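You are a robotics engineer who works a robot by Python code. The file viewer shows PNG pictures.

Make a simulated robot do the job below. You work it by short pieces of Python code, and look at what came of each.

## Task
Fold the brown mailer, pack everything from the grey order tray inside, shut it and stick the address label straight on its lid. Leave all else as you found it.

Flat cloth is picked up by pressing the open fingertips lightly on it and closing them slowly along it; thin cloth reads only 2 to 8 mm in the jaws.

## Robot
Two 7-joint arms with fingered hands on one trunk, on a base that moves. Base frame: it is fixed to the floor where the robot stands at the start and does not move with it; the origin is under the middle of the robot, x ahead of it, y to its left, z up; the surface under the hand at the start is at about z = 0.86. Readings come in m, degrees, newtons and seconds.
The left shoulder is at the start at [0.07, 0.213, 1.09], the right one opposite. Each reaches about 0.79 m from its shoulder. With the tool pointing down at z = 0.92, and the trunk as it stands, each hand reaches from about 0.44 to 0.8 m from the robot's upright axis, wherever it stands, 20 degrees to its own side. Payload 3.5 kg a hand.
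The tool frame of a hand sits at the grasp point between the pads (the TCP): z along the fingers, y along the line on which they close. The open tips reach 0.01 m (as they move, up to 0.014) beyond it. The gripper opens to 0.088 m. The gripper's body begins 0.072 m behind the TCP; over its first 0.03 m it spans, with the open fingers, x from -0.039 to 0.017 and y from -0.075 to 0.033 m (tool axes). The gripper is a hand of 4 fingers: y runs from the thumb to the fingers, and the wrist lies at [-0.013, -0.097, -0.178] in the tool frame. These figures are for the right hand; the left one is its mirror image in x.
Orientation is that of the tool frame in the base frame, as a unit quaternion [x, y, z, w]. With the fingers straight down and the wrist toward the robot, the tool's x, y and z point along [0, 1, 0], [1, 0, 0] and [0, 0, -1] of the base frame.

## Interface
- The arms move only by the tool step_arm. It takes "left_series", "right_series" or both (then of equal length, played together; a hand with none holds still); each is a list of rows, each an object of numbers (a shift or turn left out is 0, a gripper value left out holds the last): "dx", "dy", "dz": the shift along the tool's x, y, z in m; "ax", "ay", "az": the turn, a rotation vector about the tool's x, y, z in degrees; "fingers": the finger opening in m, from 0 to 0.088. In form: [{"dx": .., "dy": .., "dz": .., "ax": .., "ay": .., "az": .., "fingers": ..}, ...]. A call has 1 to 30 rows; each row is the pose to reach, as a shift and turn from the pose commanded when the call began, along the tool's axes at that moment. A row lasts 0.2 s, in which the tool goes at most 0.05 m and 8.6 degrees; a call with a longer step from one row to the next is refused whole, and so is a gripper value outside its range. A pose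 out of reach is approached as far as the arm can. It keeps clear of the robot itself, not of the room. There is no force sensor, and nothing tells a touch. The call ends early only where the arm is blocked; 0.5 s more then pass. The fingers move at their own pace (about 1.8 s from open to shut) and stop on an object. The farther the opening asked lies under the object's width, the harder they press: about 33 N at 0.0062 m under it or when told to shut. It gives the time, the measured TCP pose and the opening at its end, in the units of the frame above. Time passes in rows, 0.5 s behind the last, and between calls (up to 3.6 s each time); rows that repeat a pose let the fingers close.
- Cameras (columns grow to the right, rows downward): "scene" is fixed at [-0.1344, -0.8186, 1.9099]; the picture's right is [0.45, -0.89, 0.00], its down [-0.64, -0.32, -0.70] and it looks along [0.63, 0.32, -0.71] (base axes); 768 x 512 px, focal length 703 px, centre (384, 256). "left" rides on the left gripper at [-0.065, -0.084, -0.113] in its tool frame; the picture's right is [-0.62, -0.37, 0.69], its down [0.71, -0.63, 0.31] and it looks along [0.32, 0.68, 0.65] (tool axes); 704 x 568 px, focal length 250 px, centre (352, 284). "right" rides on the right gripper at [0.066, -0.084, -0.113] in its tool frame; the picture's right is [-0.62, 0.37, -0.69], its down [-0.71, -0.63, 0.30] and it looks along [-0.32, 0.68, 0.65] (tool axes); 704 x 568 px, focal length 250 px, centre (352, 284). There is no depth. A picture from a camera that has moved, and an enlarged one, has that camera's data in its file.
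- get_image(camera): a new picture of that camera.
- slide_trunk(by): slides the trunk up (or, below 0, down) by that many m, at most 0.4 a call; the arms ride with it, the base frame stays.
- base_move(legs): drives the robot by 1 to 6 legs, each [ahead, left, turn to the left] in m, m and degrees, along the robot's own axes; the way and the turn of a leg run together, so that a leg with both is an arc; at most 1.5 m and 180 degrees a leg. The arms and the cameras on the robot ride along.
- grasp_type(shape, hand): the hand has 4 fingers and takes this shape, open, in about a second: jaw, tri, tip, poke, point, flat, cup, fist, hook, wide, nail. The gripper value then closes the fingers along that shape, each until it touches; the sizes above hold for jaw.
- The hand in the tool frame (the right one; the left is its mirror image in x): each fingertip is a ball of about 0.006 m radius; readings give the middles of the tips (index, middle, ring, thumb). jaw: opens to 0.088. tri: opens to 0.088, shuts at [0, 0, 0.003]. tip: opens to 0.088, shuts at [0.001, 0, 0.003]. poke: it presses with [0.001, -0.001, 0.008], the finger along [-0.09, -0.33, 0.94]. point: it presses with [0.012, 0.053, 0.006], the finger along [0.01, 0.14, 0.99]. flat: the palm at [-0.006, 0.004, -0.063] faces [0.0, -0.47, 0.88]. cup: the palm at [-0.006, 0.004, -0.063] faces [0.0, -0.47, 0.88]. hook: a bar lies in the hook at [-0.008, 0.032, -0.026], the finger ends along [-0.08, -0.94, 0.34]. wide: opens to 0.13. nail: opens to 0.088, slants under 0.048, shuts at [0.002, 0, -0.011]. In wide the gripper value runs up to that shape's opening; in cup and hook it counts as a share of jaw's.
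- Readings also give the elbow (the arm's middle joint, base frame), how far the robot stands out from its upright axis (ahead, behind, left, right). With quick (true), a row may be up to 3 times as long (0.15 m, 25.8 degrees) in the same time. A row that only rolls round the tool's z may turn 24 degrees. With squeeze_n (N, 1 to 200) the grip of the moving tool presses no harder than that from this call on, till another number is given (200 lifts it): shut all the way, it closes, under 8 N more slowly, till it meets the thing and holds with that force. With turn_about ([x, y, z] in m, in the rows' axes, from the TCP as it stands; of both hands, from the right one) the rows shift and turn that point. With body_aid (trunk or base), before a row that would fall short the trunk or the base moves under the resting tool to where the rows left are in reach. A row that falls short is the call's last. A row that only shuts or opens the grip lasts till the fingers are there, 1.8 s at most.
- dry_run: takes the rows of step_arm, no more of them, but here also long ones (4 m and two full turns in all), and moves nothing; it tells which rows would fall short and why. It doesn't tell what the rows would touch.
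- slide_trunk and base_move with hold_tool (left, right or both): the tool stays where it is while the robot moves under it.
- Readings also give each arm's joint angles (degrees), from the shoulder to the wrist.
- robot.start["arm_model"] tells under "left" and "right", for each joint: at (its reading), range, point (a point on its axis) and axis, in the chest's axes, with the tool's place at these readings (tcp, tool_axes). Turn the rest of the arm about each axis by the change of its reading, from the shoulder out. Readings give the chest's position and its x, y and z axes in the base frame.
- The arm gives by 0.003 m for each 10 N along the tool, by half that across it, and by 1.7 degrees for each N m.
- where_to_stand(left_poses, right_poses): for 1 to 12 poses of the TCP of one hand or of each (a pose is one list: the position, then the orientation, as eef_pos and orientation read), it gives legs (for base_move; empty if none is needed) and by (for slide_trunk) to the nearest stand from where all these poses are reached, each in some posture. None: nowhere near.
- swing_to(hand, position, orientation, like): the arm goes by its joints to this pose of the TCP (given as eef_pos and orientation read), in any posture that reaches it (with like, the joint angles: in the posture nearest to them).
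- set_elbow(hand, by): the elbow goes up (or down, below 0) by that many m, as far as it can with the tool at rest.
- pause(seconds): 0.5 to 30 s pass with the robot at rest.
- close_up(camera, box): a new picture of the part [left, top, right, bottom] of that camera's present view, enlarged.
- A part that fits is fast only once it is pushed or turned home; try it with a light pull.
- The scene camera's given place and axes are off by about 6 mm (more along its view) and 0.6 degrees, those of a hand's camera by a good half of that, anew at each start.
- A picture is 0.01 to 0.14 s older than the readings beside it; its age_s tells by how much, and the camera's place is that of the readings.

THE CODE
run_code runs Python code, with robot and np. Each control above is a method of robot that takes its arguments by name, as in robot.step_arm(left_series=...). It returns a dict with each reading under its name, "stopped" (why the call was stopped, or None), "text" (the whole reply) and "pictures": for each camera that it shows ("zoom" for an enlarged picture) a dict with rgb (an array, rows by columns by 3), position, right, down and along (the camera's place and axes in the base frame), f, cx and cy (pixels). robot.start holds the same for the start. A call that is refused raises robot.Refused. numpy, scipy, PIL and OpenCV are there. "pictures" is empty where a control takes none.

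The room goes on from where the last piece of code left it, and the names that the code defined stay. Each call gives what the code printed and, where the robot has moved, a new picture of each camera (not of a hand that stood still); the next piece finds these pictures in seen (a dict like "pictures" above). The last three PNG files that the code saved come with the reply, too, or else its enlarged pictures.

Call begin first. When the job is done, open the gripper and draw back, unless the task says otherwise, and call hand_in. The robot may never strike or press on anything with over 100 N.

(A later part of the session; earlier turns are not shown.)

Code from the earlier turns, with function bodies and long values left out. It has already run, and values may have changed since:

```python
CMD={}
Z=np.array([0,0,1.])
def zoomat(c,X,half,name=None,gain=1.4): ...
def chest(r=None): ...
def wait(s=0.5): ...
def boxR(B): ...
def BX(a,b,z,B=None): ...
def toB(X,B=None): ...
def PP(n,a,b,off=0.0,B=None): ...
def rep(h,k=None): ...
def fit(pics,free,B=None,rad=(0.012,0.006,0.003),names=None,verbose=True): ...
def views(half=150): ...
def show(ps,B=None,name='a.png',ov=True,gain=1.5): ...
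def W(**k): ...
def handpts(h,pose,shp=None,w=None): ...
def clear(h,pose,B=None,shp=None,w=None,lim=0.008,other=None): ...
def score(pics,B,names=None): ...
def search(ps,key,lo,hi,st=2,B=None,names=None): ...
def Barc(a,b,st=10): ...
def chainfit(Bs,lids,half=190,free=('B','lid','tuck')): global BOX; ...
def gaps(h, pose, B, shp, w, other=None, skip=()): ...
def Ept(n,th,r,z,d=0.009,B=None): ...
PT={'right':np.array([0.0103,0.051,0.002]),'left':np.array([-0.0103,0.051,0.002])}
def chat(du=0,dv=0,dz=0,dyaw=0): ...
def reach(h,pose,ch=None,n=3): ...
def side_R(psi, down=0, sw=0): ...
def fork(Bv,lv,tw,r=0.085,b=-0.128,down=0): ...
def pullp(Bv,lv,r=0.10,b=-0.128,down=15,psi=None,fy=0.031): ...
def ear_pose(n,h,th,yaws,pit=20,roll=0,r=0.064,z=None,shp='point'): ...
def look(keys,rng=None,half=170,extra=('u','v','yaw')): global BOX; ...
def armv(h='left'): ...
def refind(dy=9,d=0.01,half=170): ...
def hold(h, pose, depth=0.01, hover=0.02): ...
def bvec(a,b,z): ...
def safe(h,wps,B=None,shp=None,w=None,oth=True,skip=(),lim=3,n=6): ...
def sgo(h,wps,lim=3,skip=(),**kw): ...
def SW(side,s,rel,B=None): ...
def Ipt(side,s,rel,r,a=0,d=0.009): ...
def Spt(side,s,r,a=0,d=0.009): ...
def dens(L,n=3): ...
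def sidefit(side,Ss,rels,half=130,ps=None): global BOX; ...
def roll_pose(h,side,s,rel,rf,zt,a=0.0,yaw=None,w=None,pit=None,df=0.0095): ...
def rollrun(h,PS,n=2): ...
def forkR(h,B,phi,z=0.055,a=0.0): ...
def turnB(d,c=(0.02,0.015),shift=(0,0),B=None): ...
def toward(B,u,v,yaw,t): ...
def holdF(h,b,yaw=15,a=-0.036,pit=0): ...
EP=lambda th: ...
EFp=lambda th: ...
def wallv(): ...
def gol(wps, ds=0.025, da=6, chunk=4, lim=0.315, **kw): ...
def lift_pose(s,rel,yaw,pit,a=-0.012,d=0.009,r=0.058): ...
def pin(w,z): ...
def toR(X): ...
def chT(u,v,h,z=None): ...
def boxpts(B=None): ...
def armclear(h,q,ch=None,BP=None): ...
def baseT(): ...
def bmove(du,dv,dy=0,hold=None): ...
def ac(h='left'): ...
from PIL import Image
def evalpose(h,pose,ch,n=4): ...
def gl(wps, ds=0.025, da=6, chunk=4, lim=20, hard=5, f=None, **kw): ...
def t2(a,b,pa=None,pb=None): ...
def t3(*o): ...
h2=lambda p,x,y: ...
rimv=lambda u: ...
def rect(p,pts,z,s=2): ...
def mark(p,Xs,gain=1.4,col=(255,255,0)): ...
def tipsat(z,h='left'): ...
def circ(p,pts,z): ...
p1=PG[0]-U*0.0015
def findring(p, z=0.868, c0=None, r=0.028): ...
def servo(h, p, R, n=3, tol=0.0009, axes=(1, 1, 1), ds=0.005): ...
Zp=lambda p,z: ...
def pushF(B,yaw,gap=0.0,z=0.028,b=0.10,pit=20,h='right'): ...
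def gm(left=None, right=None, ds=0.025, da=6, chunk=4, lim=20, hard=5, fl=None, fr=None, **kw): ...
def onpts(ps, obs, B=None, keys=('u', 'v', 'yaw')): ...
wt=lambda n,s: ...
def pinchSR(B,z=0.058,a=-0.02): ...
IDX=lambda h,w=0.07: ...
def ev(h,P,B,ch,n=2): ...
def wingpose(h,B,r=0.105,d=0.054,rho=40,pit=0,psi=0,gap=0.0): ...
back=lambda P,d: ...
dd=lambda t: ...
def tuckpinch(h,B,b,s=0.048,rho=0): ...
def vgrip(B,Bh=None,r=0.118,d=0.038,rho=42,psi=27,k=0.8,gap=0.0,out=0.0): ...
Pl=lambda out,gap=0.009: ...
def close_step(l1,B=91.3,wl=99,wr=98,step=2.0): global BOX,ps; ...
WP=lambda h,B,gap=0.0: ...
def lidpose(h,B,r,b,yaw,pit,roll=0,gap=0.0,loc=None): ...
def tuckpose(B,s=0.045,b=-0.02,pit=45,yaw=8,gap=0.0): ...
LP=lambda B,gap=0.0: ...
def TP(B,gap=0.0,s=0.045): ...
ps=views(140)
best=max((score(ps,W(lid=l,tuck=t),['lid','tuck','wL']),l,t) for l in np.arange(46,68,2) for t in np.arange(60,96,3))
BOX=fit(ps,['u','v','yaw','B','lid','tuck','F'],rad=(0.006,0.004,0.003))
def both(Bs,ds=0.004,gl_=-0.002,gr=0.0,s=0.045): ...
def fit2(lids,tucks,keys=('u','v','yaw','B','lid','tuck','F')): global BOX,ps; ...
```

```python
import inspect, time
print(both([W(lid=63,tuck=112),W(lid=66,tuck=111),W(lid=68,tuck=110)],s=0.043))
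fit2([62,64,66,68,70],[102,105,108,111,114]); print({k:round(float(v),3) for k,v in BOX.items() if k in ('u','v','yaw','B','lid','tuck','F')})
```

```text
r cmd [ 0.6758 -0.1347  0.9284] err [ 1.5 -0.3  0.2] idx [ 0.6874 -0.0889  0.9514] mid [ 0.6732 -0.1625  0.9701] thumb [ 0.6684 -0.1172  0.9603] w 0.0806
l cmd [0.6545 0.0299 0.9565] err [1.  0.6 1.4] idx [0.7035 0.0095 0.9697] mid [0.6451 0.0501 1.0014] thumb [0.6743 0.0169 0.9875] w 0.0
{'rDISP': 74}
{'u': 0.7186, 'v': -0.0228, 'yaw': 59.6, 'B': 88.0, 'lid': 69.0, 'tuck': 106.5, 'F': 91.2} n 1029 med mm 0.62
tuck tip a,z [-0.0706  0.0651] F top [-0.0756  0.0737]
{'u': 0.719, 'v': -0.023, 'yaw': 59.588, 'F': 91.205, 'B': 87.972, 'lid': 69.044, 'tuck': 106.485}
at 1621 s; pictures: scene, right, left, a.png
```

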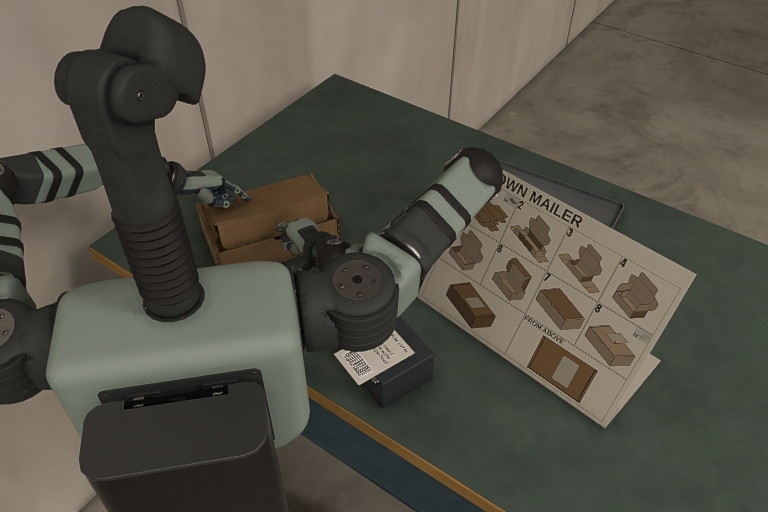

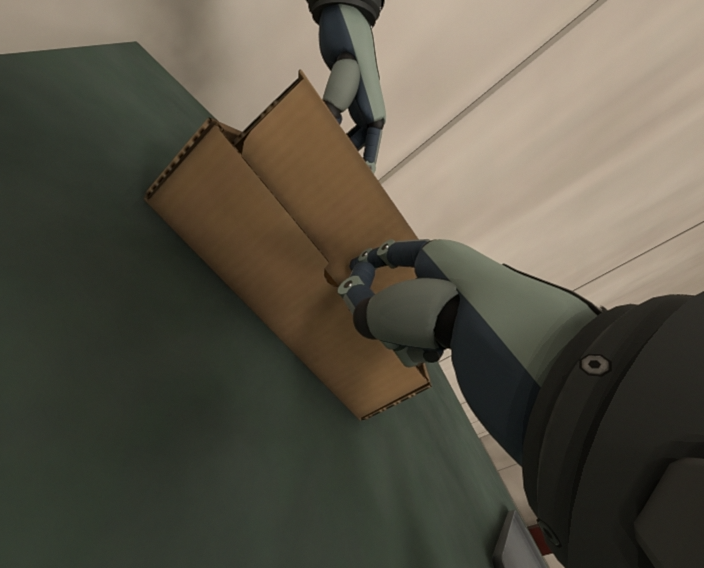

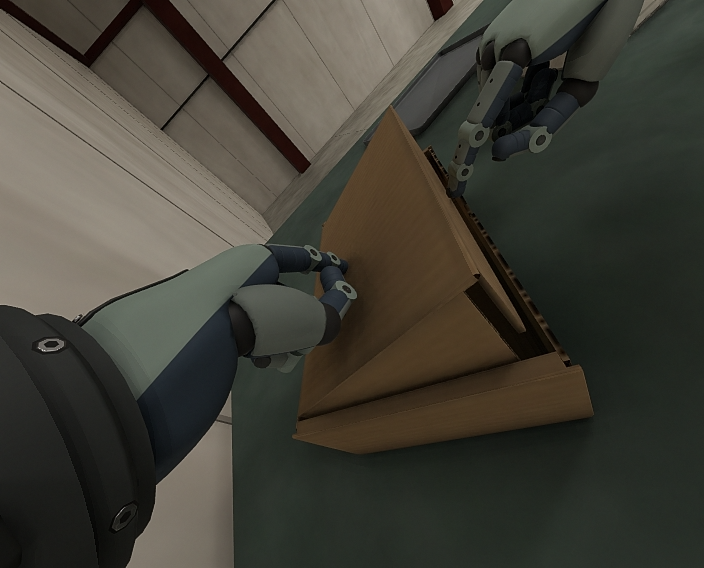

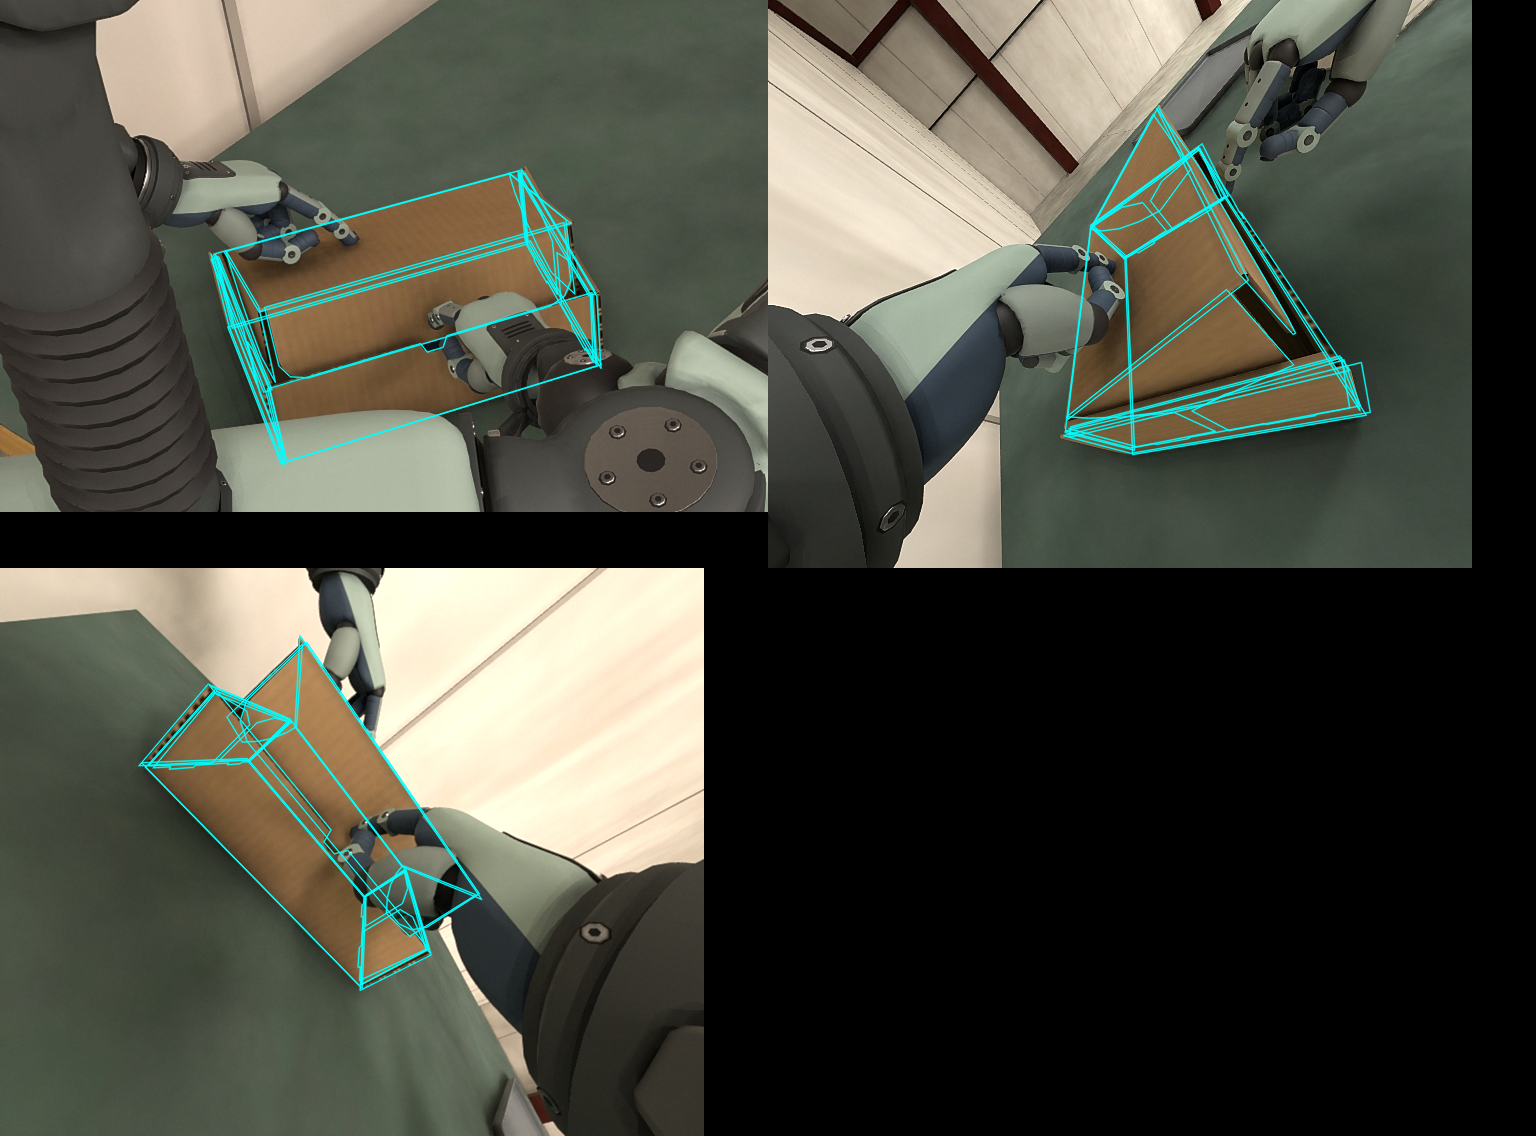

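```python
BOX['B']=89.5
Bs=[W(lid=70,tuck=107),W(lid=72,tuck=105),W(lid=74,tuck=103)]; ss=[0.037,0.031,0.026]
for B,s in zip(Bs,ss):
    p,R=TP(B,0.0,s); print(toB(p+R@PT['right']).round(4), toB(PP('tuck',0.3775,0,-0.003,B)).round(4))
print(gm(left=[LP(B,-0.002) for B in Bs],right=[TP(B,0.0,s) for B,s in zip(Bs,ss)],ds=0.004,chunk=15)); wait(); rep('right'); rep('left')
fit2([70,72,74,76],[98,101,104,107,110])
```

```text
Traceback (most recent call last):
  File "code250", line 4, in <module>
    p,R=TP(B,0.0,s); print(toB(p+R@PT['right']).round(4), toB(PP('tuck',0.3775,0,-0.003,B)).round(4))
                                 ~^~~~~~~~~~~~
ValueError: matmul: Input operand 0 does not have enough dimensions (has 0, gufunc core with signature (n?,k),(k,m?)->(n?,m?) requires 1)
at 1621 s; pictures: none, as the robot has not moved
```

```python
Bs=[W(lid=70,tuck=107),W(lid=72,tuck=105),W(lid=74,tuck=103)]; ss=[0.037,0.031,0.026]
for B,s in zip(Bs,ss):
    p,R=TP(B,0.0,s); print(toB(p+R.apply(PT['right'])).round(4), toB(PP('tuck',0.3775,0,-0.003,B)).round(4))
print(gm(left=[LP(B,-0.002) for B in Bs],right=[TP(B,0.0,s) for B,s in zip(Bs,ss)],ds=0.004,chunk=15)); wait(); rep('right'); rep('left')
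fit2([70,72,74,76],[98,101,104,107,110])
```

```text
[-0.075  -0.005   0.0913] [-0.0715 -0.      0.0585]
[-0.0764 -0.005   0.0922] [-0.0733 -0.      0.0535]
[-0.0778 -0.005   0.0921] [-0.0749  0.      0.0483]
{'rDISP': 82}
r cmd [ 0.6734 -0.1401  0.9334] err [ 0.2  0.2 -1.1] idx [ 0.6835 -0.0906  0.9555] mid [ 0.6698 -0.1671  0.9741] thumb [ 0.6648 -0.1218  0.9638] w 0.0
l cmd [0.6529 0.0267 0.9509] err [-0.1  2.3  2.3] idx [0.7007 0.0074 0.9655] mid [0.6421 0.0486 0.9967] thumb [0.6715 0.0155 0.9829] w 0.0002
{'u': 0.719, 'v': -0.0219, 'yaw': 59.6, 'B': 89.1, 'lid': 71.3, 'tuck': 101.4, 'F': 90.3} n 995 med mm 0.79
tuck tip a,z [-0.0774  0.0568] F top [-0.0769  0.0737]
at 1623 s; pictures: scene, right, left, a.png
```

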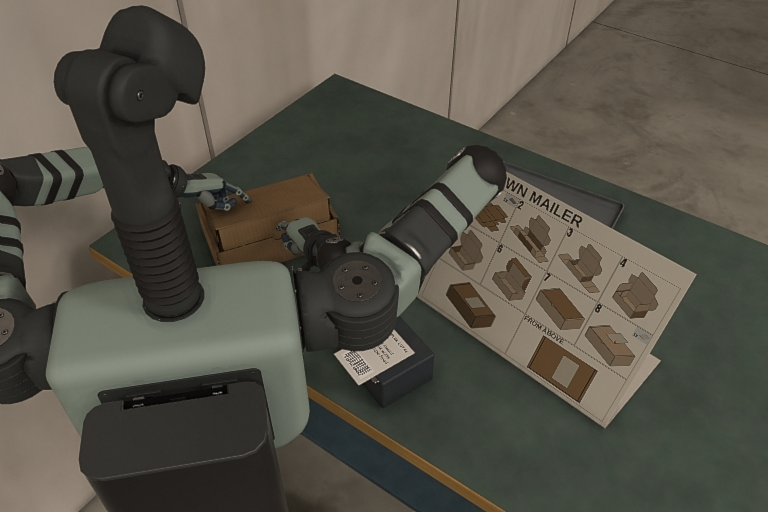

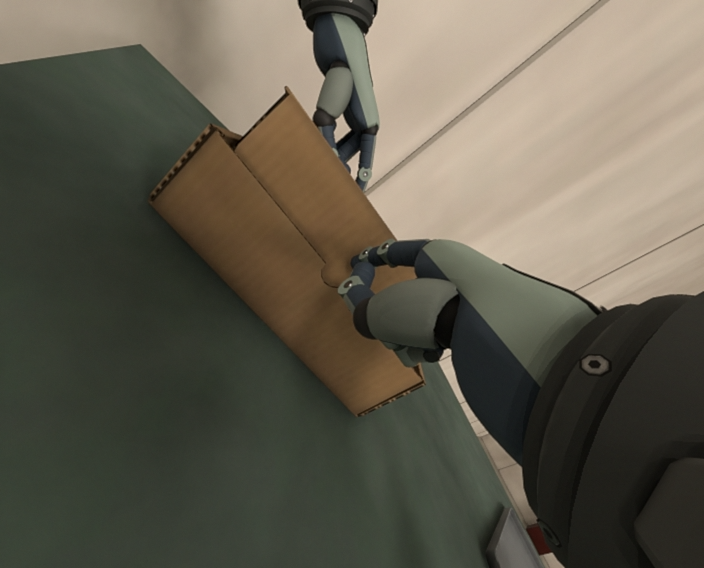

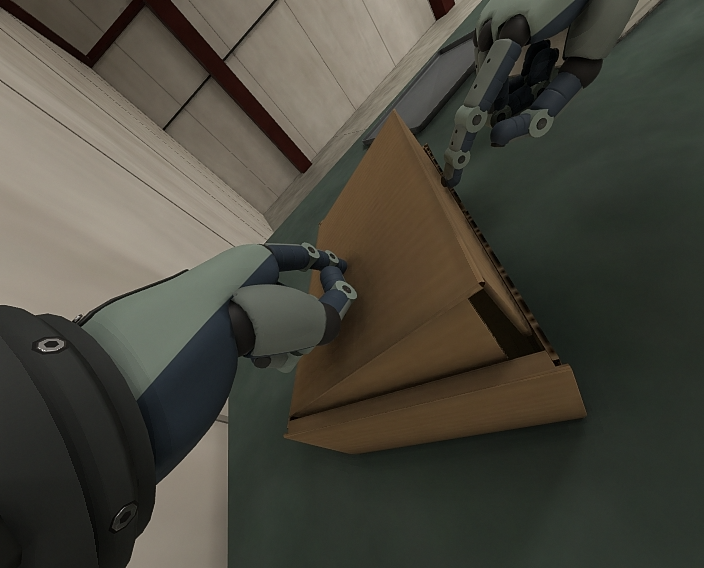

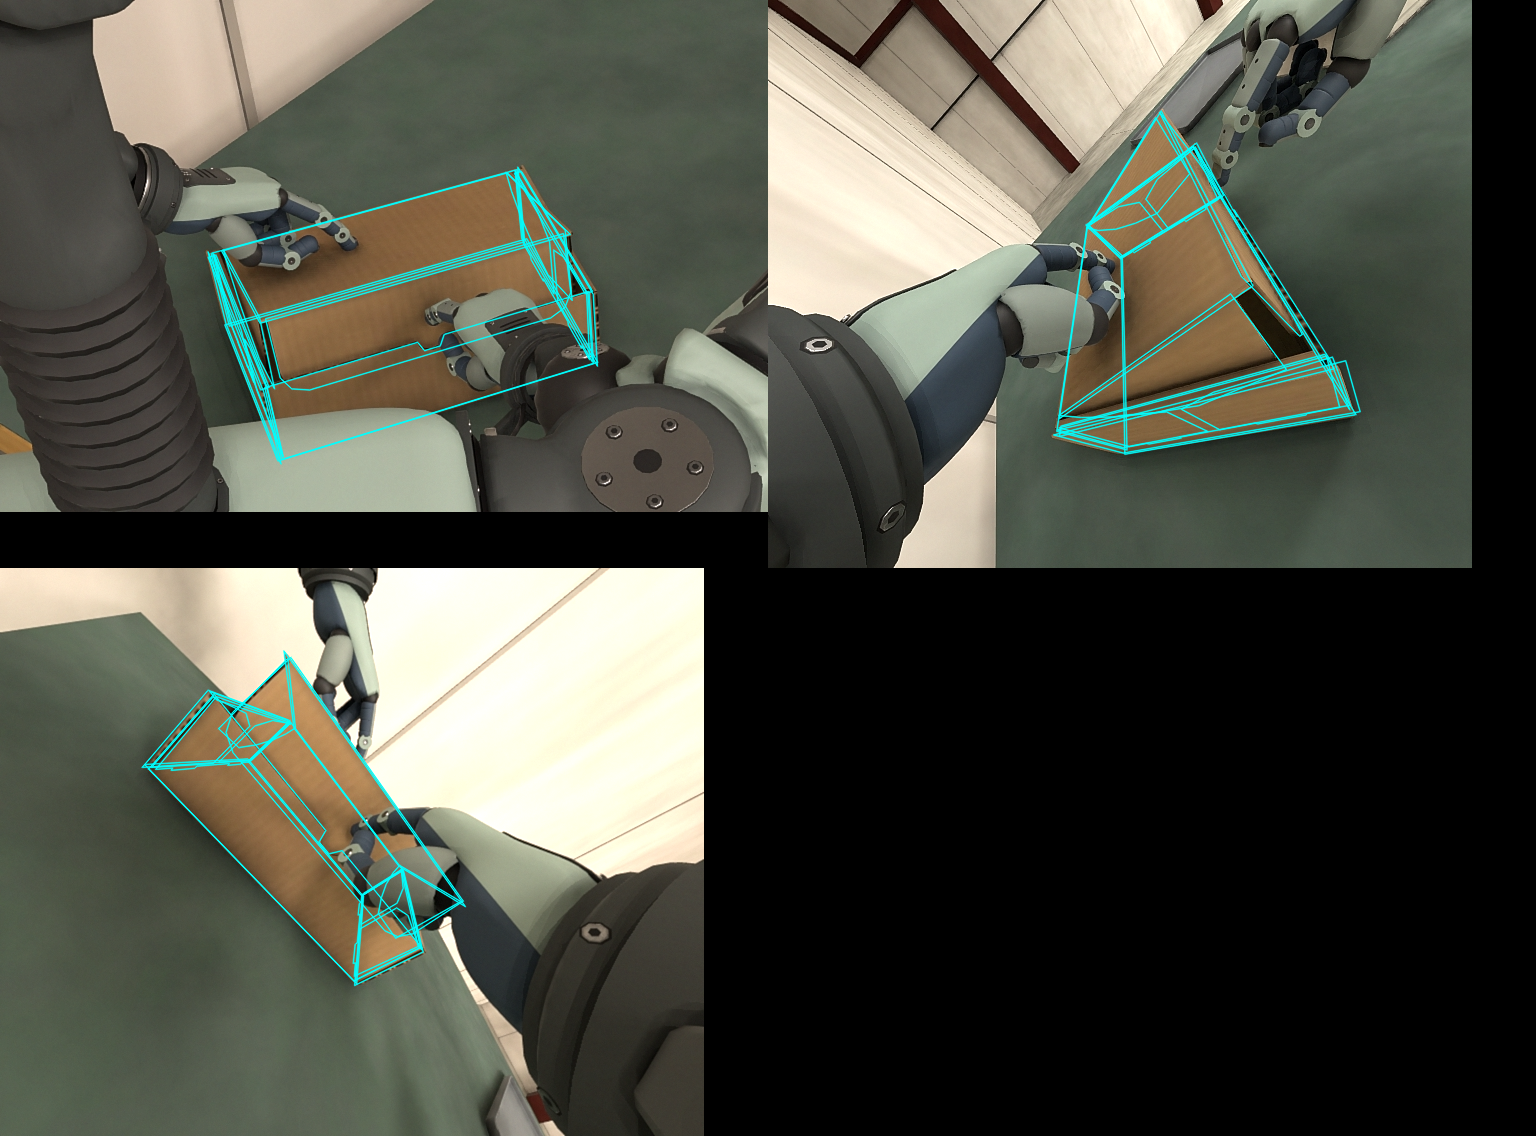

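```python
p,R=CMD['right']
aB=boxR().apply([1,0,0]) if hasattr(boxR(),'apply') else boxR()@np.array([1,0,0.])
print(aB)
p1=p-aB*0.008+Z*0.004
p2=p-aB*0.012+Z*0.02
print(gm(right=[(p1,R),(p2,R)],ds=0.004,chunk=15)); wait(); rep('right')
fit2([70,72,74,76],[98,101,104,107,110])
for pit in (10,20,30):
  for lid in (72,90):
    P=lidpose('right',W(lid=lid),0.135,-0.02,5,pit,gap=0)
    print(pit,lid,ev('right',P,W(lid=lid,tuck=180-lid),chest()))
```

```text
Traceback (most recent call last):
  File "code252", line 2, in <module>
    aB=boxR().apply([1,0,0]) if hasattr(boxR(),'apply') else boxR()@np.array([1,0,0.])
                                        ~~~~^^
TypeError: boxR() missing 1 required positional argument: 'B'
at 1623 s; pictures: none, as the robot has not moved
```

```python
p,R=CMD['right']
aB=(BX(1,0,0)-BX(0,0,0)); bB=(BX(0,1,0)-BX(0,0,0))
print(aB)
p1=p-aB*0.008+Z*0.004
p2=p-aB*0.012+Z*0.02
print(gm(right=[(p1,R),(p2,R)],ds=0.004,chunk=15)); wait(); rep('right')
fit2([70,72,74,76],[98,101,104,107,110])
```

```text
[0.6291 0.7773 0.    ]
{}
r cmd [ 0.6674 -0.1505  0.9534] err [ 1.9  1.2 -1.1] idx [ 0.6798 -0.1021  0.9747] mid [ 0.6654 -0.1763  0.9941] thumb [ 0.6606 -0.1311  0.9838] w 0.0808
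{'u': 0.7192, 'v': -0.0213, 'yaw': 59.5, 'B': 93.6, 'lid': 69.8, 'tuck': 103.9, 'F': 91.4} n 964 med mm 0.94
tuck tip a,z [-0.0792  0.0484] F top [-0.0754  0.0736]
at 1625 s; pictures: scene, right, a.png
```

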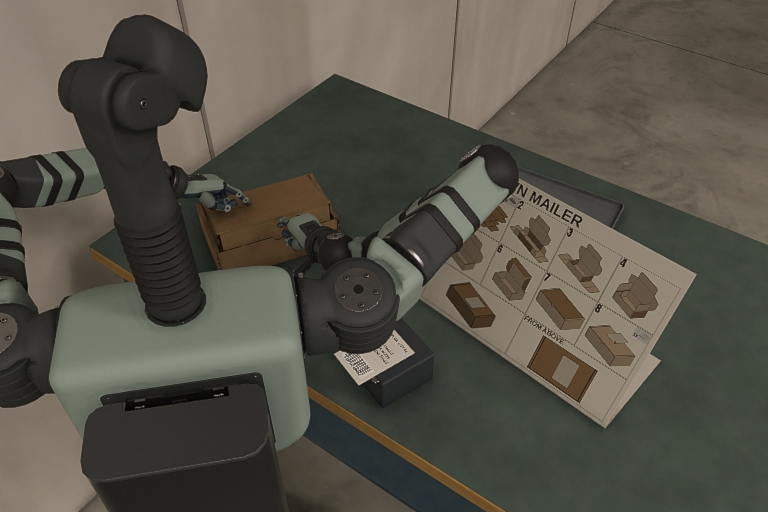

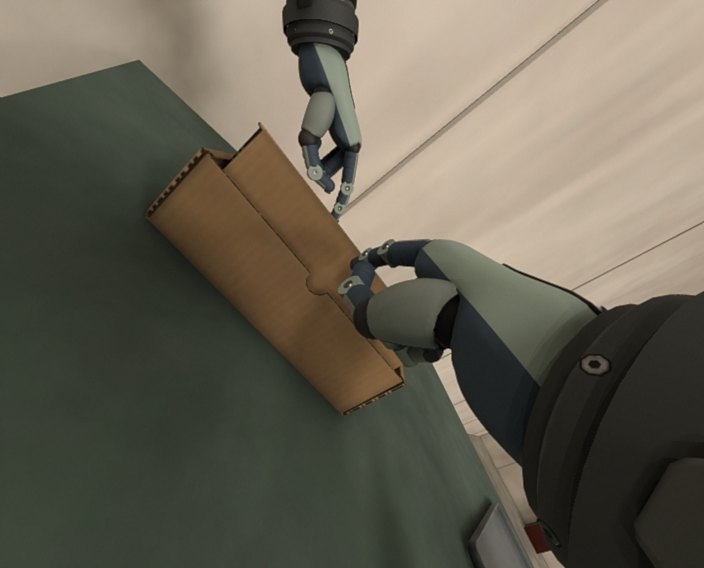

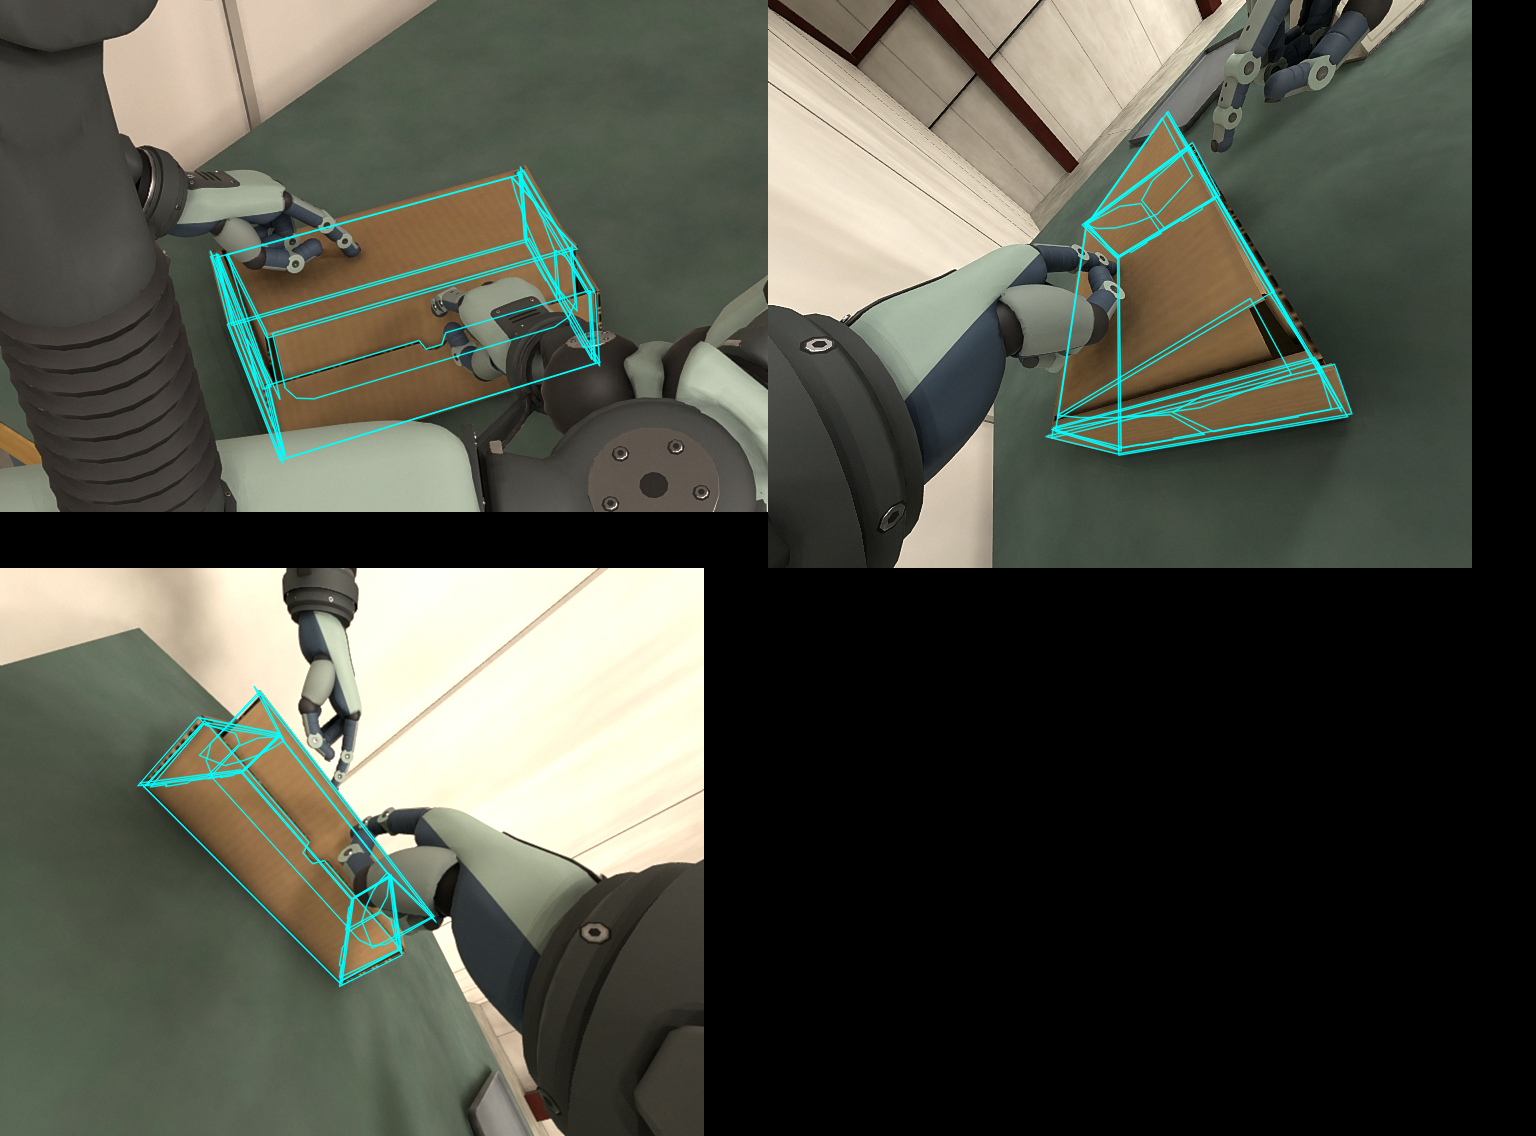

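```python
rep('left')
BOX.update(B=90,lid=74,tuck=102,F=90)
for pit in (10,20,30):
  for lid in (74,90):
    B=W(lid=lid,tuck=178-lid)
    P=lidpose('right',B,0.135,-0.02,5,pit,gap=0)
    print(pit,lid,ev('right',P,B,chest()),clear('right',P,B,'point',0.0,lim=0.015,other=handpts('left',LP(B),'point',0.0)))
for lid in (74,80,85,90):
    B=W(lid=lid,tuck=178-lid); P=LP(B,-0.002)
    print(lid,ev('left',P,B,chest()),clear('left',P,B,'point',0.0,lim=0.015))
```

```text
l cmd [0.6529 0.0267 0.9509] err [-0.9 -0.9  0.9] idx [0.6985 0.0043 0.9619] mid [0.6415 0.0453 0.9953] thumb [0.6708 0.0122 0.9814] w 0.0002
10 74 (20, 124, 'CARD', 152) {'idxtip-lid': -2, 'idx-lid': 8, 'idxtip-tuck': 10, 'idx-tuck': 11}
10 90 (21, 123, 'DISP', 157) {'idxtip-F': 14, 'idxtip-lid': -2, 'idx-lid': 11, 'idxtip-tuck': 12, 'idx-tuck': 15}
20 74 (17, 127, 'CARD', 100) {'thumbtip-lid': 12, 'idxtip-lid': -2, 'ring-lid': 12, 'idx-lid': 6, 'thumbtip-tuck': 12, 'idxtip-tuck': 8, 'ring-tuck': 13, 'idx-tuck': 8}
20 90 (20, 124, 'DISP', 117) {'idxtip-F': 13, 'idx-F': 13, 'idxtip-lid': -2, 'idx-lid': 9, 'idxtip-tuck': 11, 'idx-tuck': 12}
30 74 (19, 125, 'DISP', 107) {'thumbtip-lid': 10, 'ring-lid': 9, 'mid-lid': 14, 'idxtip-lid': -2, 'idx-lid': 3, 'thumbtip-tuck': 9, 'ring-tuck': 9, 'mid-tuck': 13, 'idxtip-tuck': 6, 'idx-tuck': 6}
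30 90 (23, 121, 'DISP', 60) {'thumbtip-F': 13, 'idxtip-F': 11, 'ring-F': 13, 'idx-F': 11, 'thumbtip-lid': 14, 'idxtip-lid': -2, 'ring-lid': 14, 'idx-lid': 7, 'thumbtip-tuck': 14, 'idxtip-tuck': 10, 'ring-tuck': 14, 'idx-tuck': 10}
74 (42, 75, 'BOX', 130) {'thumbtip-lid': 14, 'midtip-lid': 13, 'ring-lid': 14, 'ringtip-lid': 14, 'mid-lid': 12, 'idxtip-lid': -4, 'idx-lid': 8}
80 (42, 75, 'BOX', 133) {'midtip-lid': 13, 'ring-lid': 12, 'ringtip-lid': 13, 'mid-lid': 12, 'idxtip-lid': -4, 'idx-lid': 8}
85 (42, 75, 'BOX', 134) {'midtip-lid': 12, 'ring-lid': 11, 'ringtip-lid': 11, 'mid-lid': 12, 'idxtip-lid': -4, 'idx-lid': 8}
90 (41, 75, 'BOX', 129) {'midtip-lid': 12, 'ring-lid': 9, 'ringtip-lid': 10, 'mid-lid': 11, 'idxtip-lid': -4, 'idx-lid': 8}
at 1625 s; pictures: none, as the robot has not moved
```

```python
RP=lambda B,gap=0.0,r=0.138,b=-0.015: lidpose('right',B,r,b,5,12,gap=gap)
B=W(lid=74,tuck=102)
p,R=CMD['right']
P1=RP(B,0.018)
print(toB(p+R.apply(PT['right'])),toB(P1[0]+P1[1].apply(PT['right'])))
w1=(p+Z*0.03,R)
print(safe('right',[w1,P1]))
print(gm(right=[w1,P1,RP(B,0.004)],ds=0.008,chunk=10)); wait(); rep('right'); rep('left')
fit2([72,74,76,78],[98,101,104])
```

```text
[-0.0913 -0.0054  0.1121] [-0.0472 -0.015   0.136 ]
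(14, 'idxtip-lid')
{}
r cmd [ 0.6944 -0.1241  0.9757] err [ 1.3 -0.1 -0.5] idx [ 0.708  -0.0734  0.9859] mid [ 0.6964 -0.1417  1.022 ] thumb [ 0.6901 -0.0996  1.0028] w 0.0808
l cmd [0.6529 0.0267 0.9509] err [-0.1  0.5  0.1] idx [0.7007 0.005  0.9627] mid [0.6424 0.0467 0.9946] thumb [0.6716 0.0136 0.9805] w 0.0001
{'u': 0.7191, 'v': -0.022, 'yaw': 59.4, 'B': 90.8, 'lid': 73.9, 'tuck': 101.0, 'F': 89.7} n 1080 med mm 0.74
tuck tip a,z [-0.0785  0.0452] F top [-0.0777  0.0737]
at 1629 s; pictures: scene, right, a.png
```

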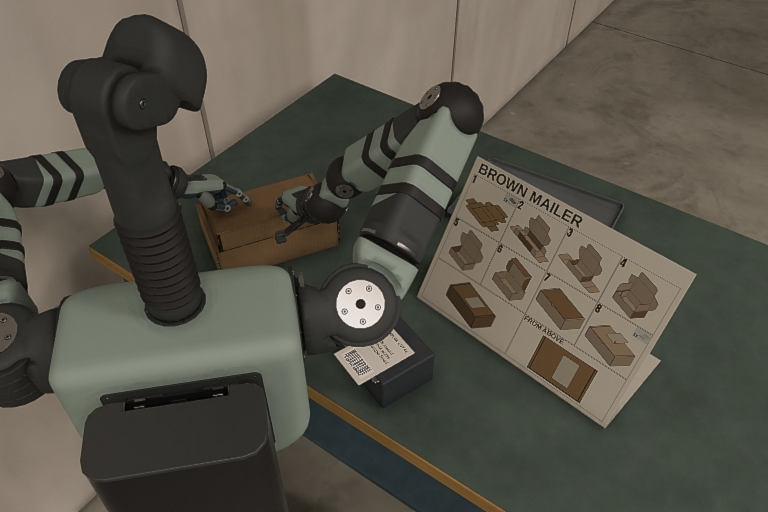

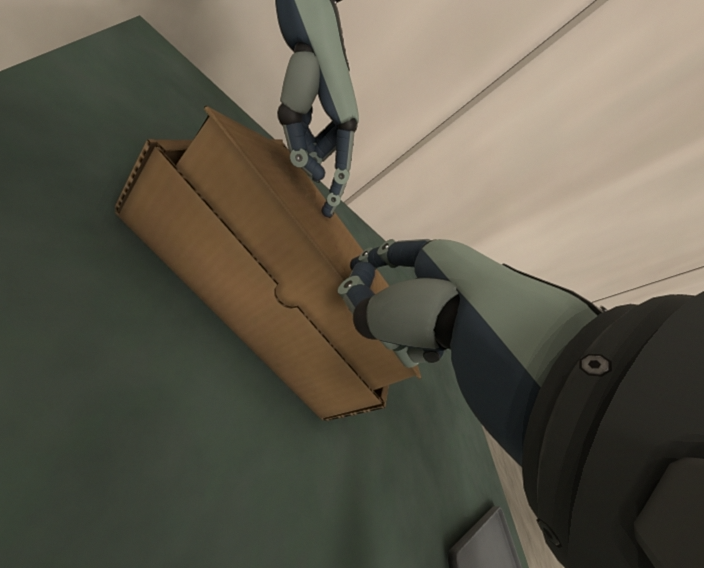

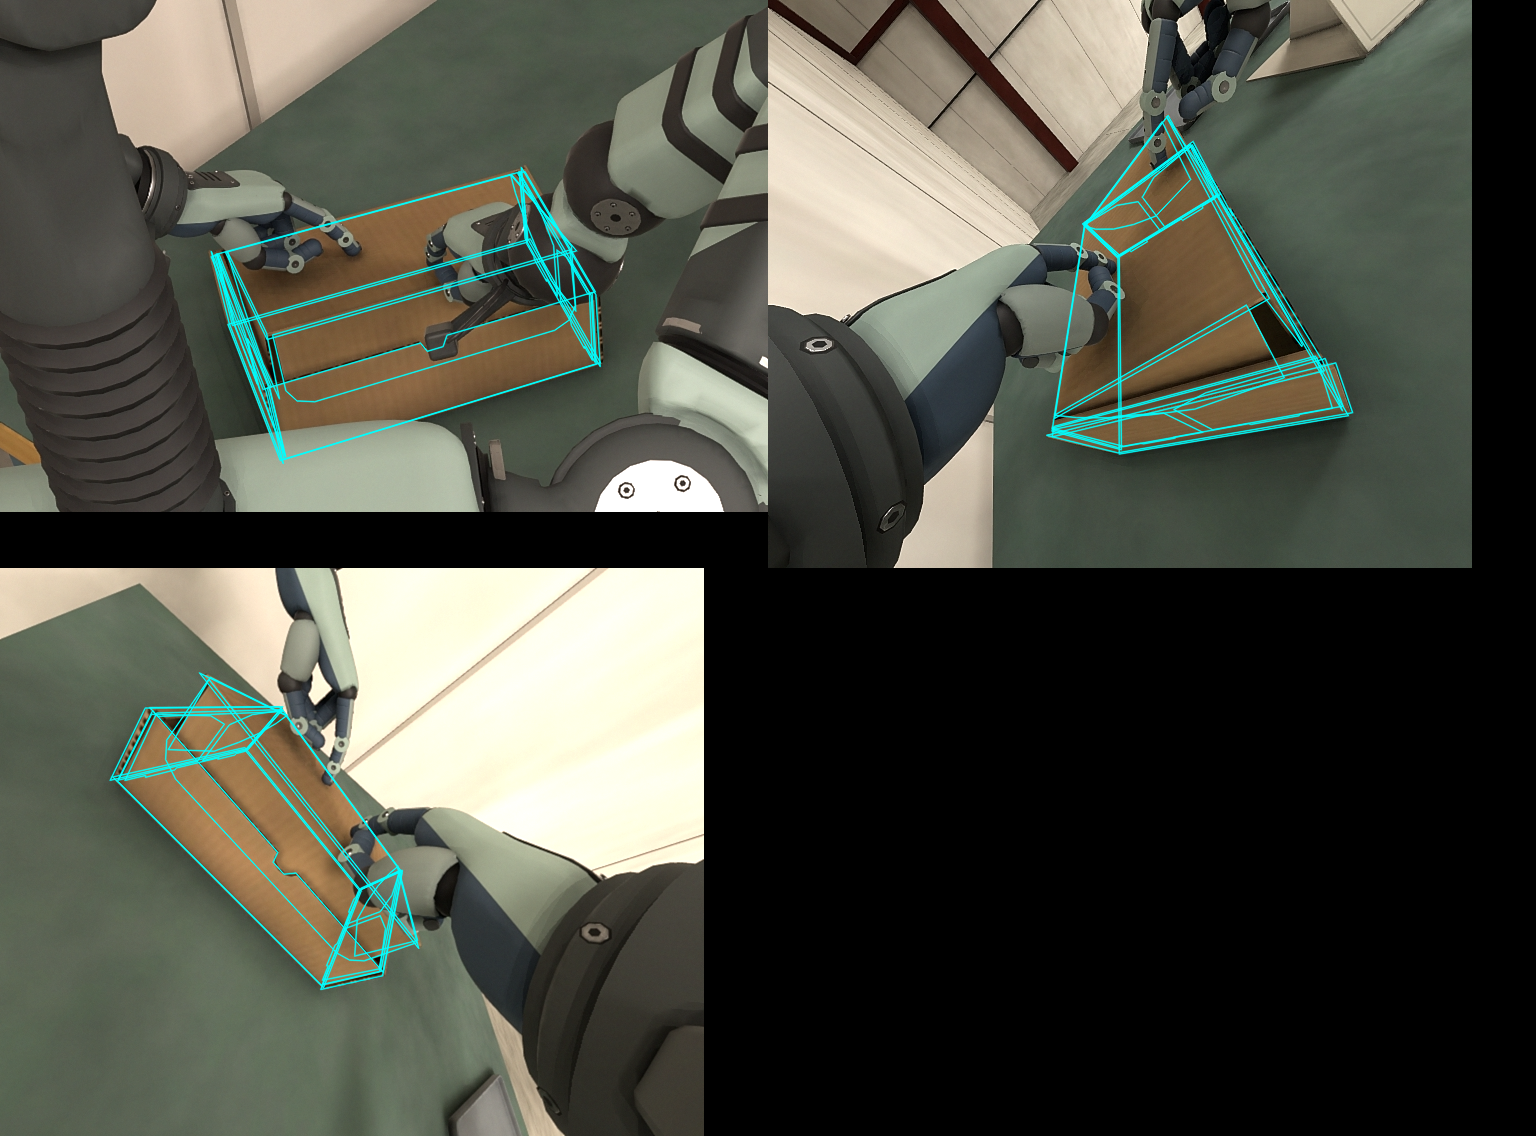

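```python
BOX.update(B=90)
Bs=[W(lid=l,tuck=178-l) for l in (76,79,83)]
print(gm(left=[LP(B,g) for B,g in zip(Bs,(-0.001,0.001,0.003))],right=[RP(B,0.0) for B in Bs],ds=0.003,chunk=15)); wait(); rep('right'); rep('left')
fit2([78,80,82,84],[92,95,98])
```

```text
{}
r cmd [ 0.6908 -0.1304  0.9509] err [ 2.7  1.1 -1. ] idx [ 0.7053 -0.0768  0.9625] mid [ 0.694  -0.1469  0.9966] thumb [ 0.6877 -0.1048  0.9776] w 0.0809
l cmd [0.6519 0.025  0.9451] err [-0.3  1.8 -0.4] idx [0.6994 0.0043 0.9559] mid [0.6412 0.0462 0.9883] thumb [0.6705 0.0131 0.9742] w 0.0805
{'u': 0.7186, 'v': -0.0221, 'yaw': 59.6, 'B': 90.2, 'lid': 80.9, 'tuck': 95.7, 'F': 90.0} n 980 med mm 0.69
tuck tip a,z [-0.0799  0.0284] F top [-0.0772  0.0737]
at 1632 s; pictures: scene, right, left, a.png
```

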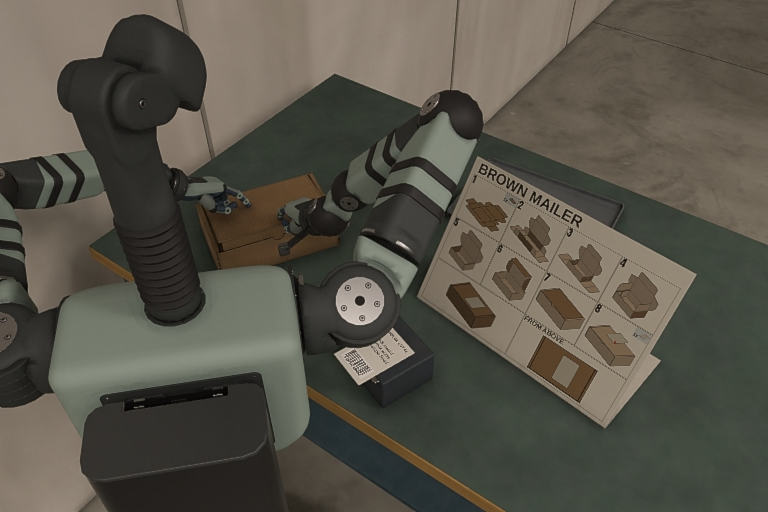

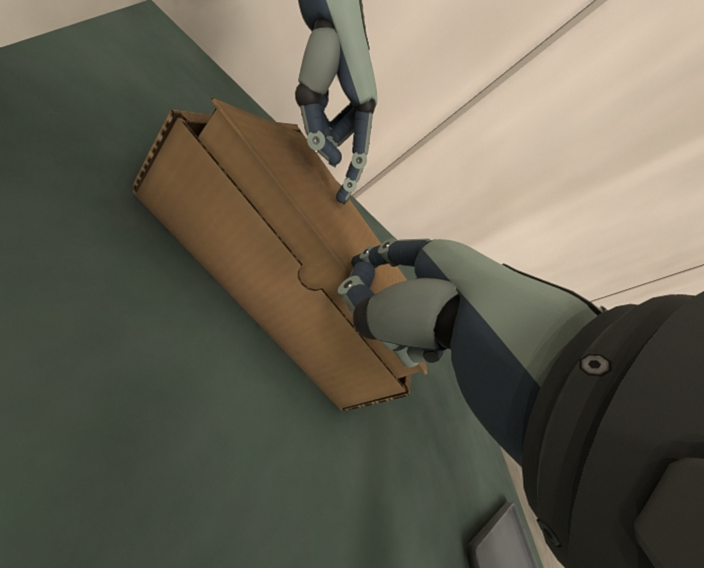

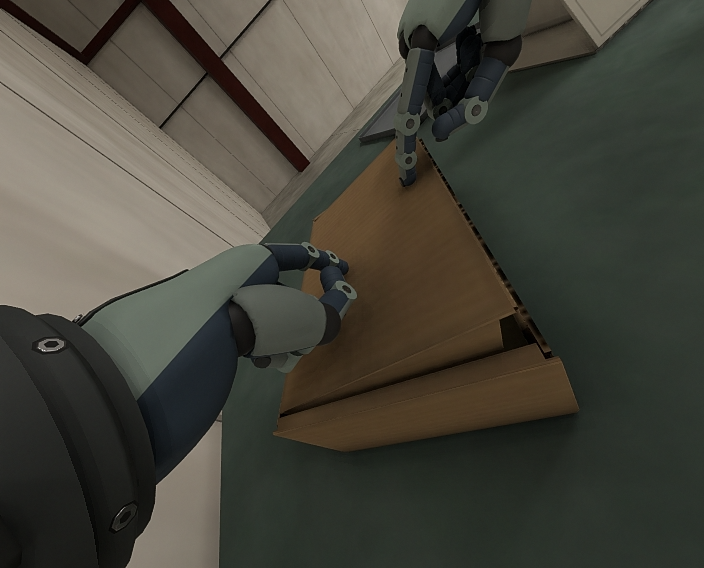

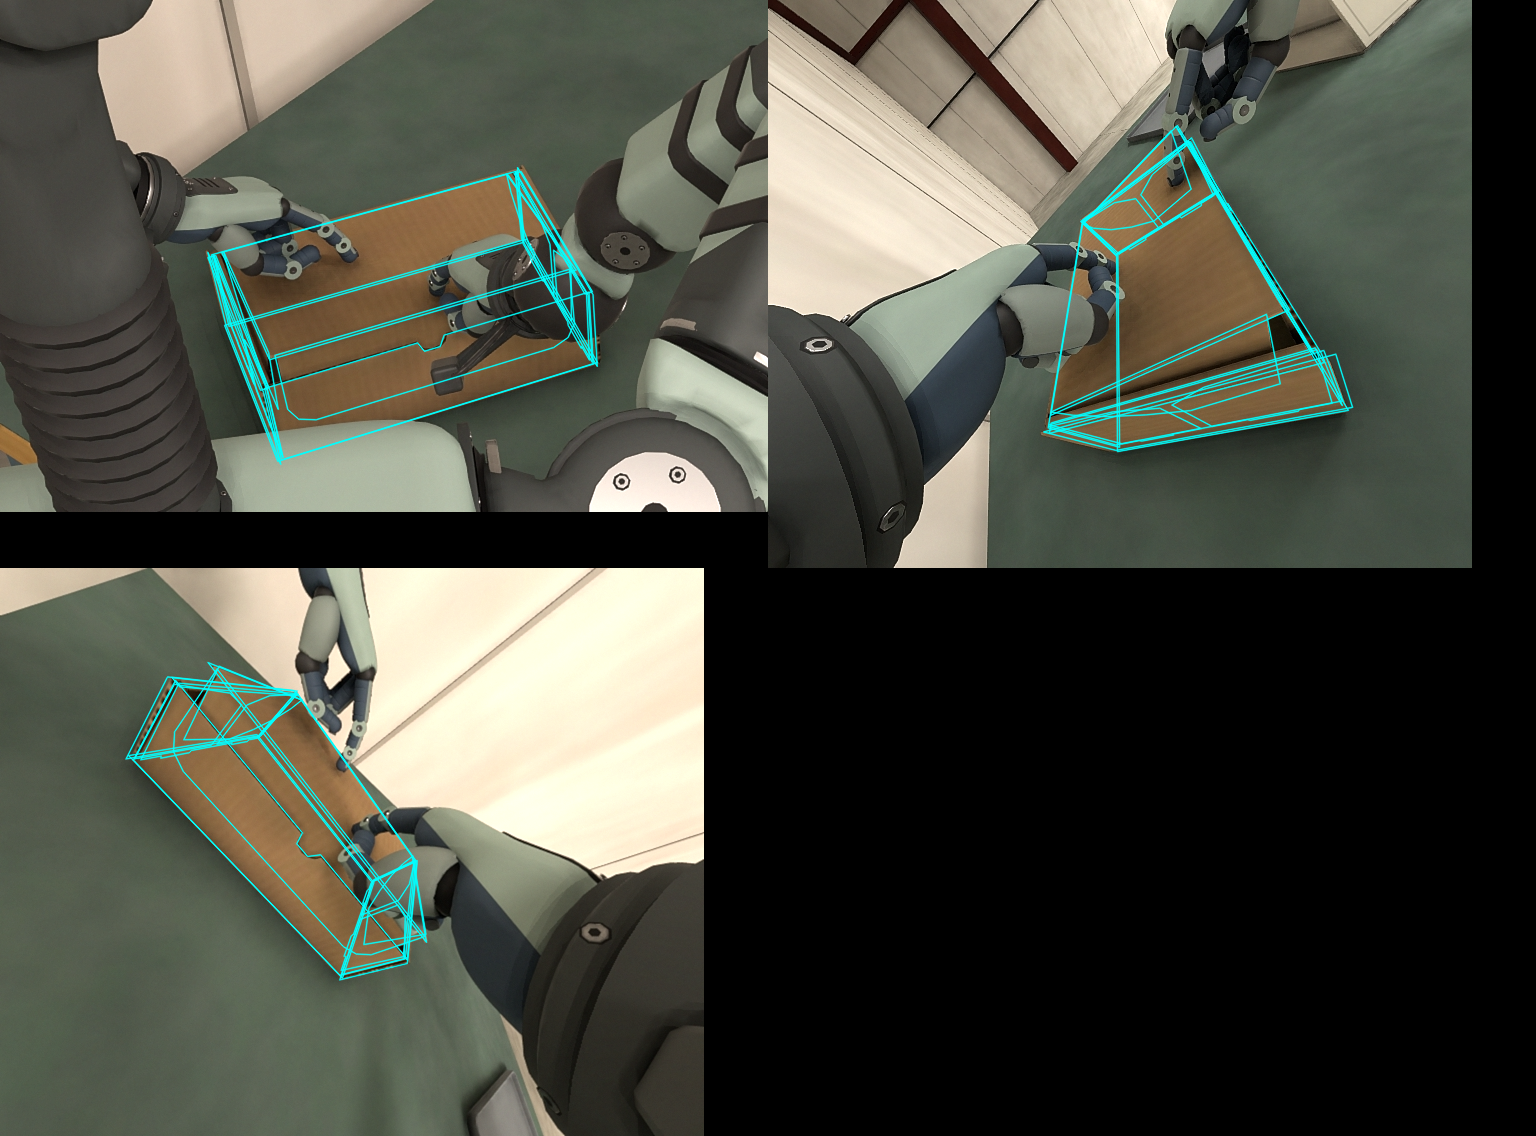

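```python
BOX.update(B=90)
Bs=[W(lid=l,tuck=180-l) for l in (86,89.5)]
print(gm(left=[LP(B,g) for B,g in zip(Bs,(0.004,0.006))],right=[RP(B,0.0,r=0.136) for B in Bs],ds=0.002,chunk=15)); wait(); rep('right'); rep('left')
fit2([84,86,88,90],[90,92,95])
```

```text
{}
r cmd [ 0.6908 -0.1304  0.9353] err [1.  1.4 1. ] idx [ 0.7043 -0.0769  0.9472] mid [ 0.6924 -0.1467  0.983 ] thumb [ 0.686  -0.1045  0.964 ] w 0.0
l cmd [0.6504 0.0233 0.9404] err [ 1.6 -0.3  0.1] idx [0.6998 0.0006 0.9517] mid [0.6416 0.0424 0.9841] thumb [0.6709 0.0093 0.97  ] w 0.0805
{'u': 0.719, 'v': -0.0218, 'yaw': 59.5, 'B': 90.7, 'lid': 90.2, 'tuck': 85.7, 'F': 89.0} n 1080 med mm 0.70
tuck tip a,z [-0.0827  0.0021] F top [-0.0785  0.0737]
at 1635 s; pictures: scene, right, left, a.png
```

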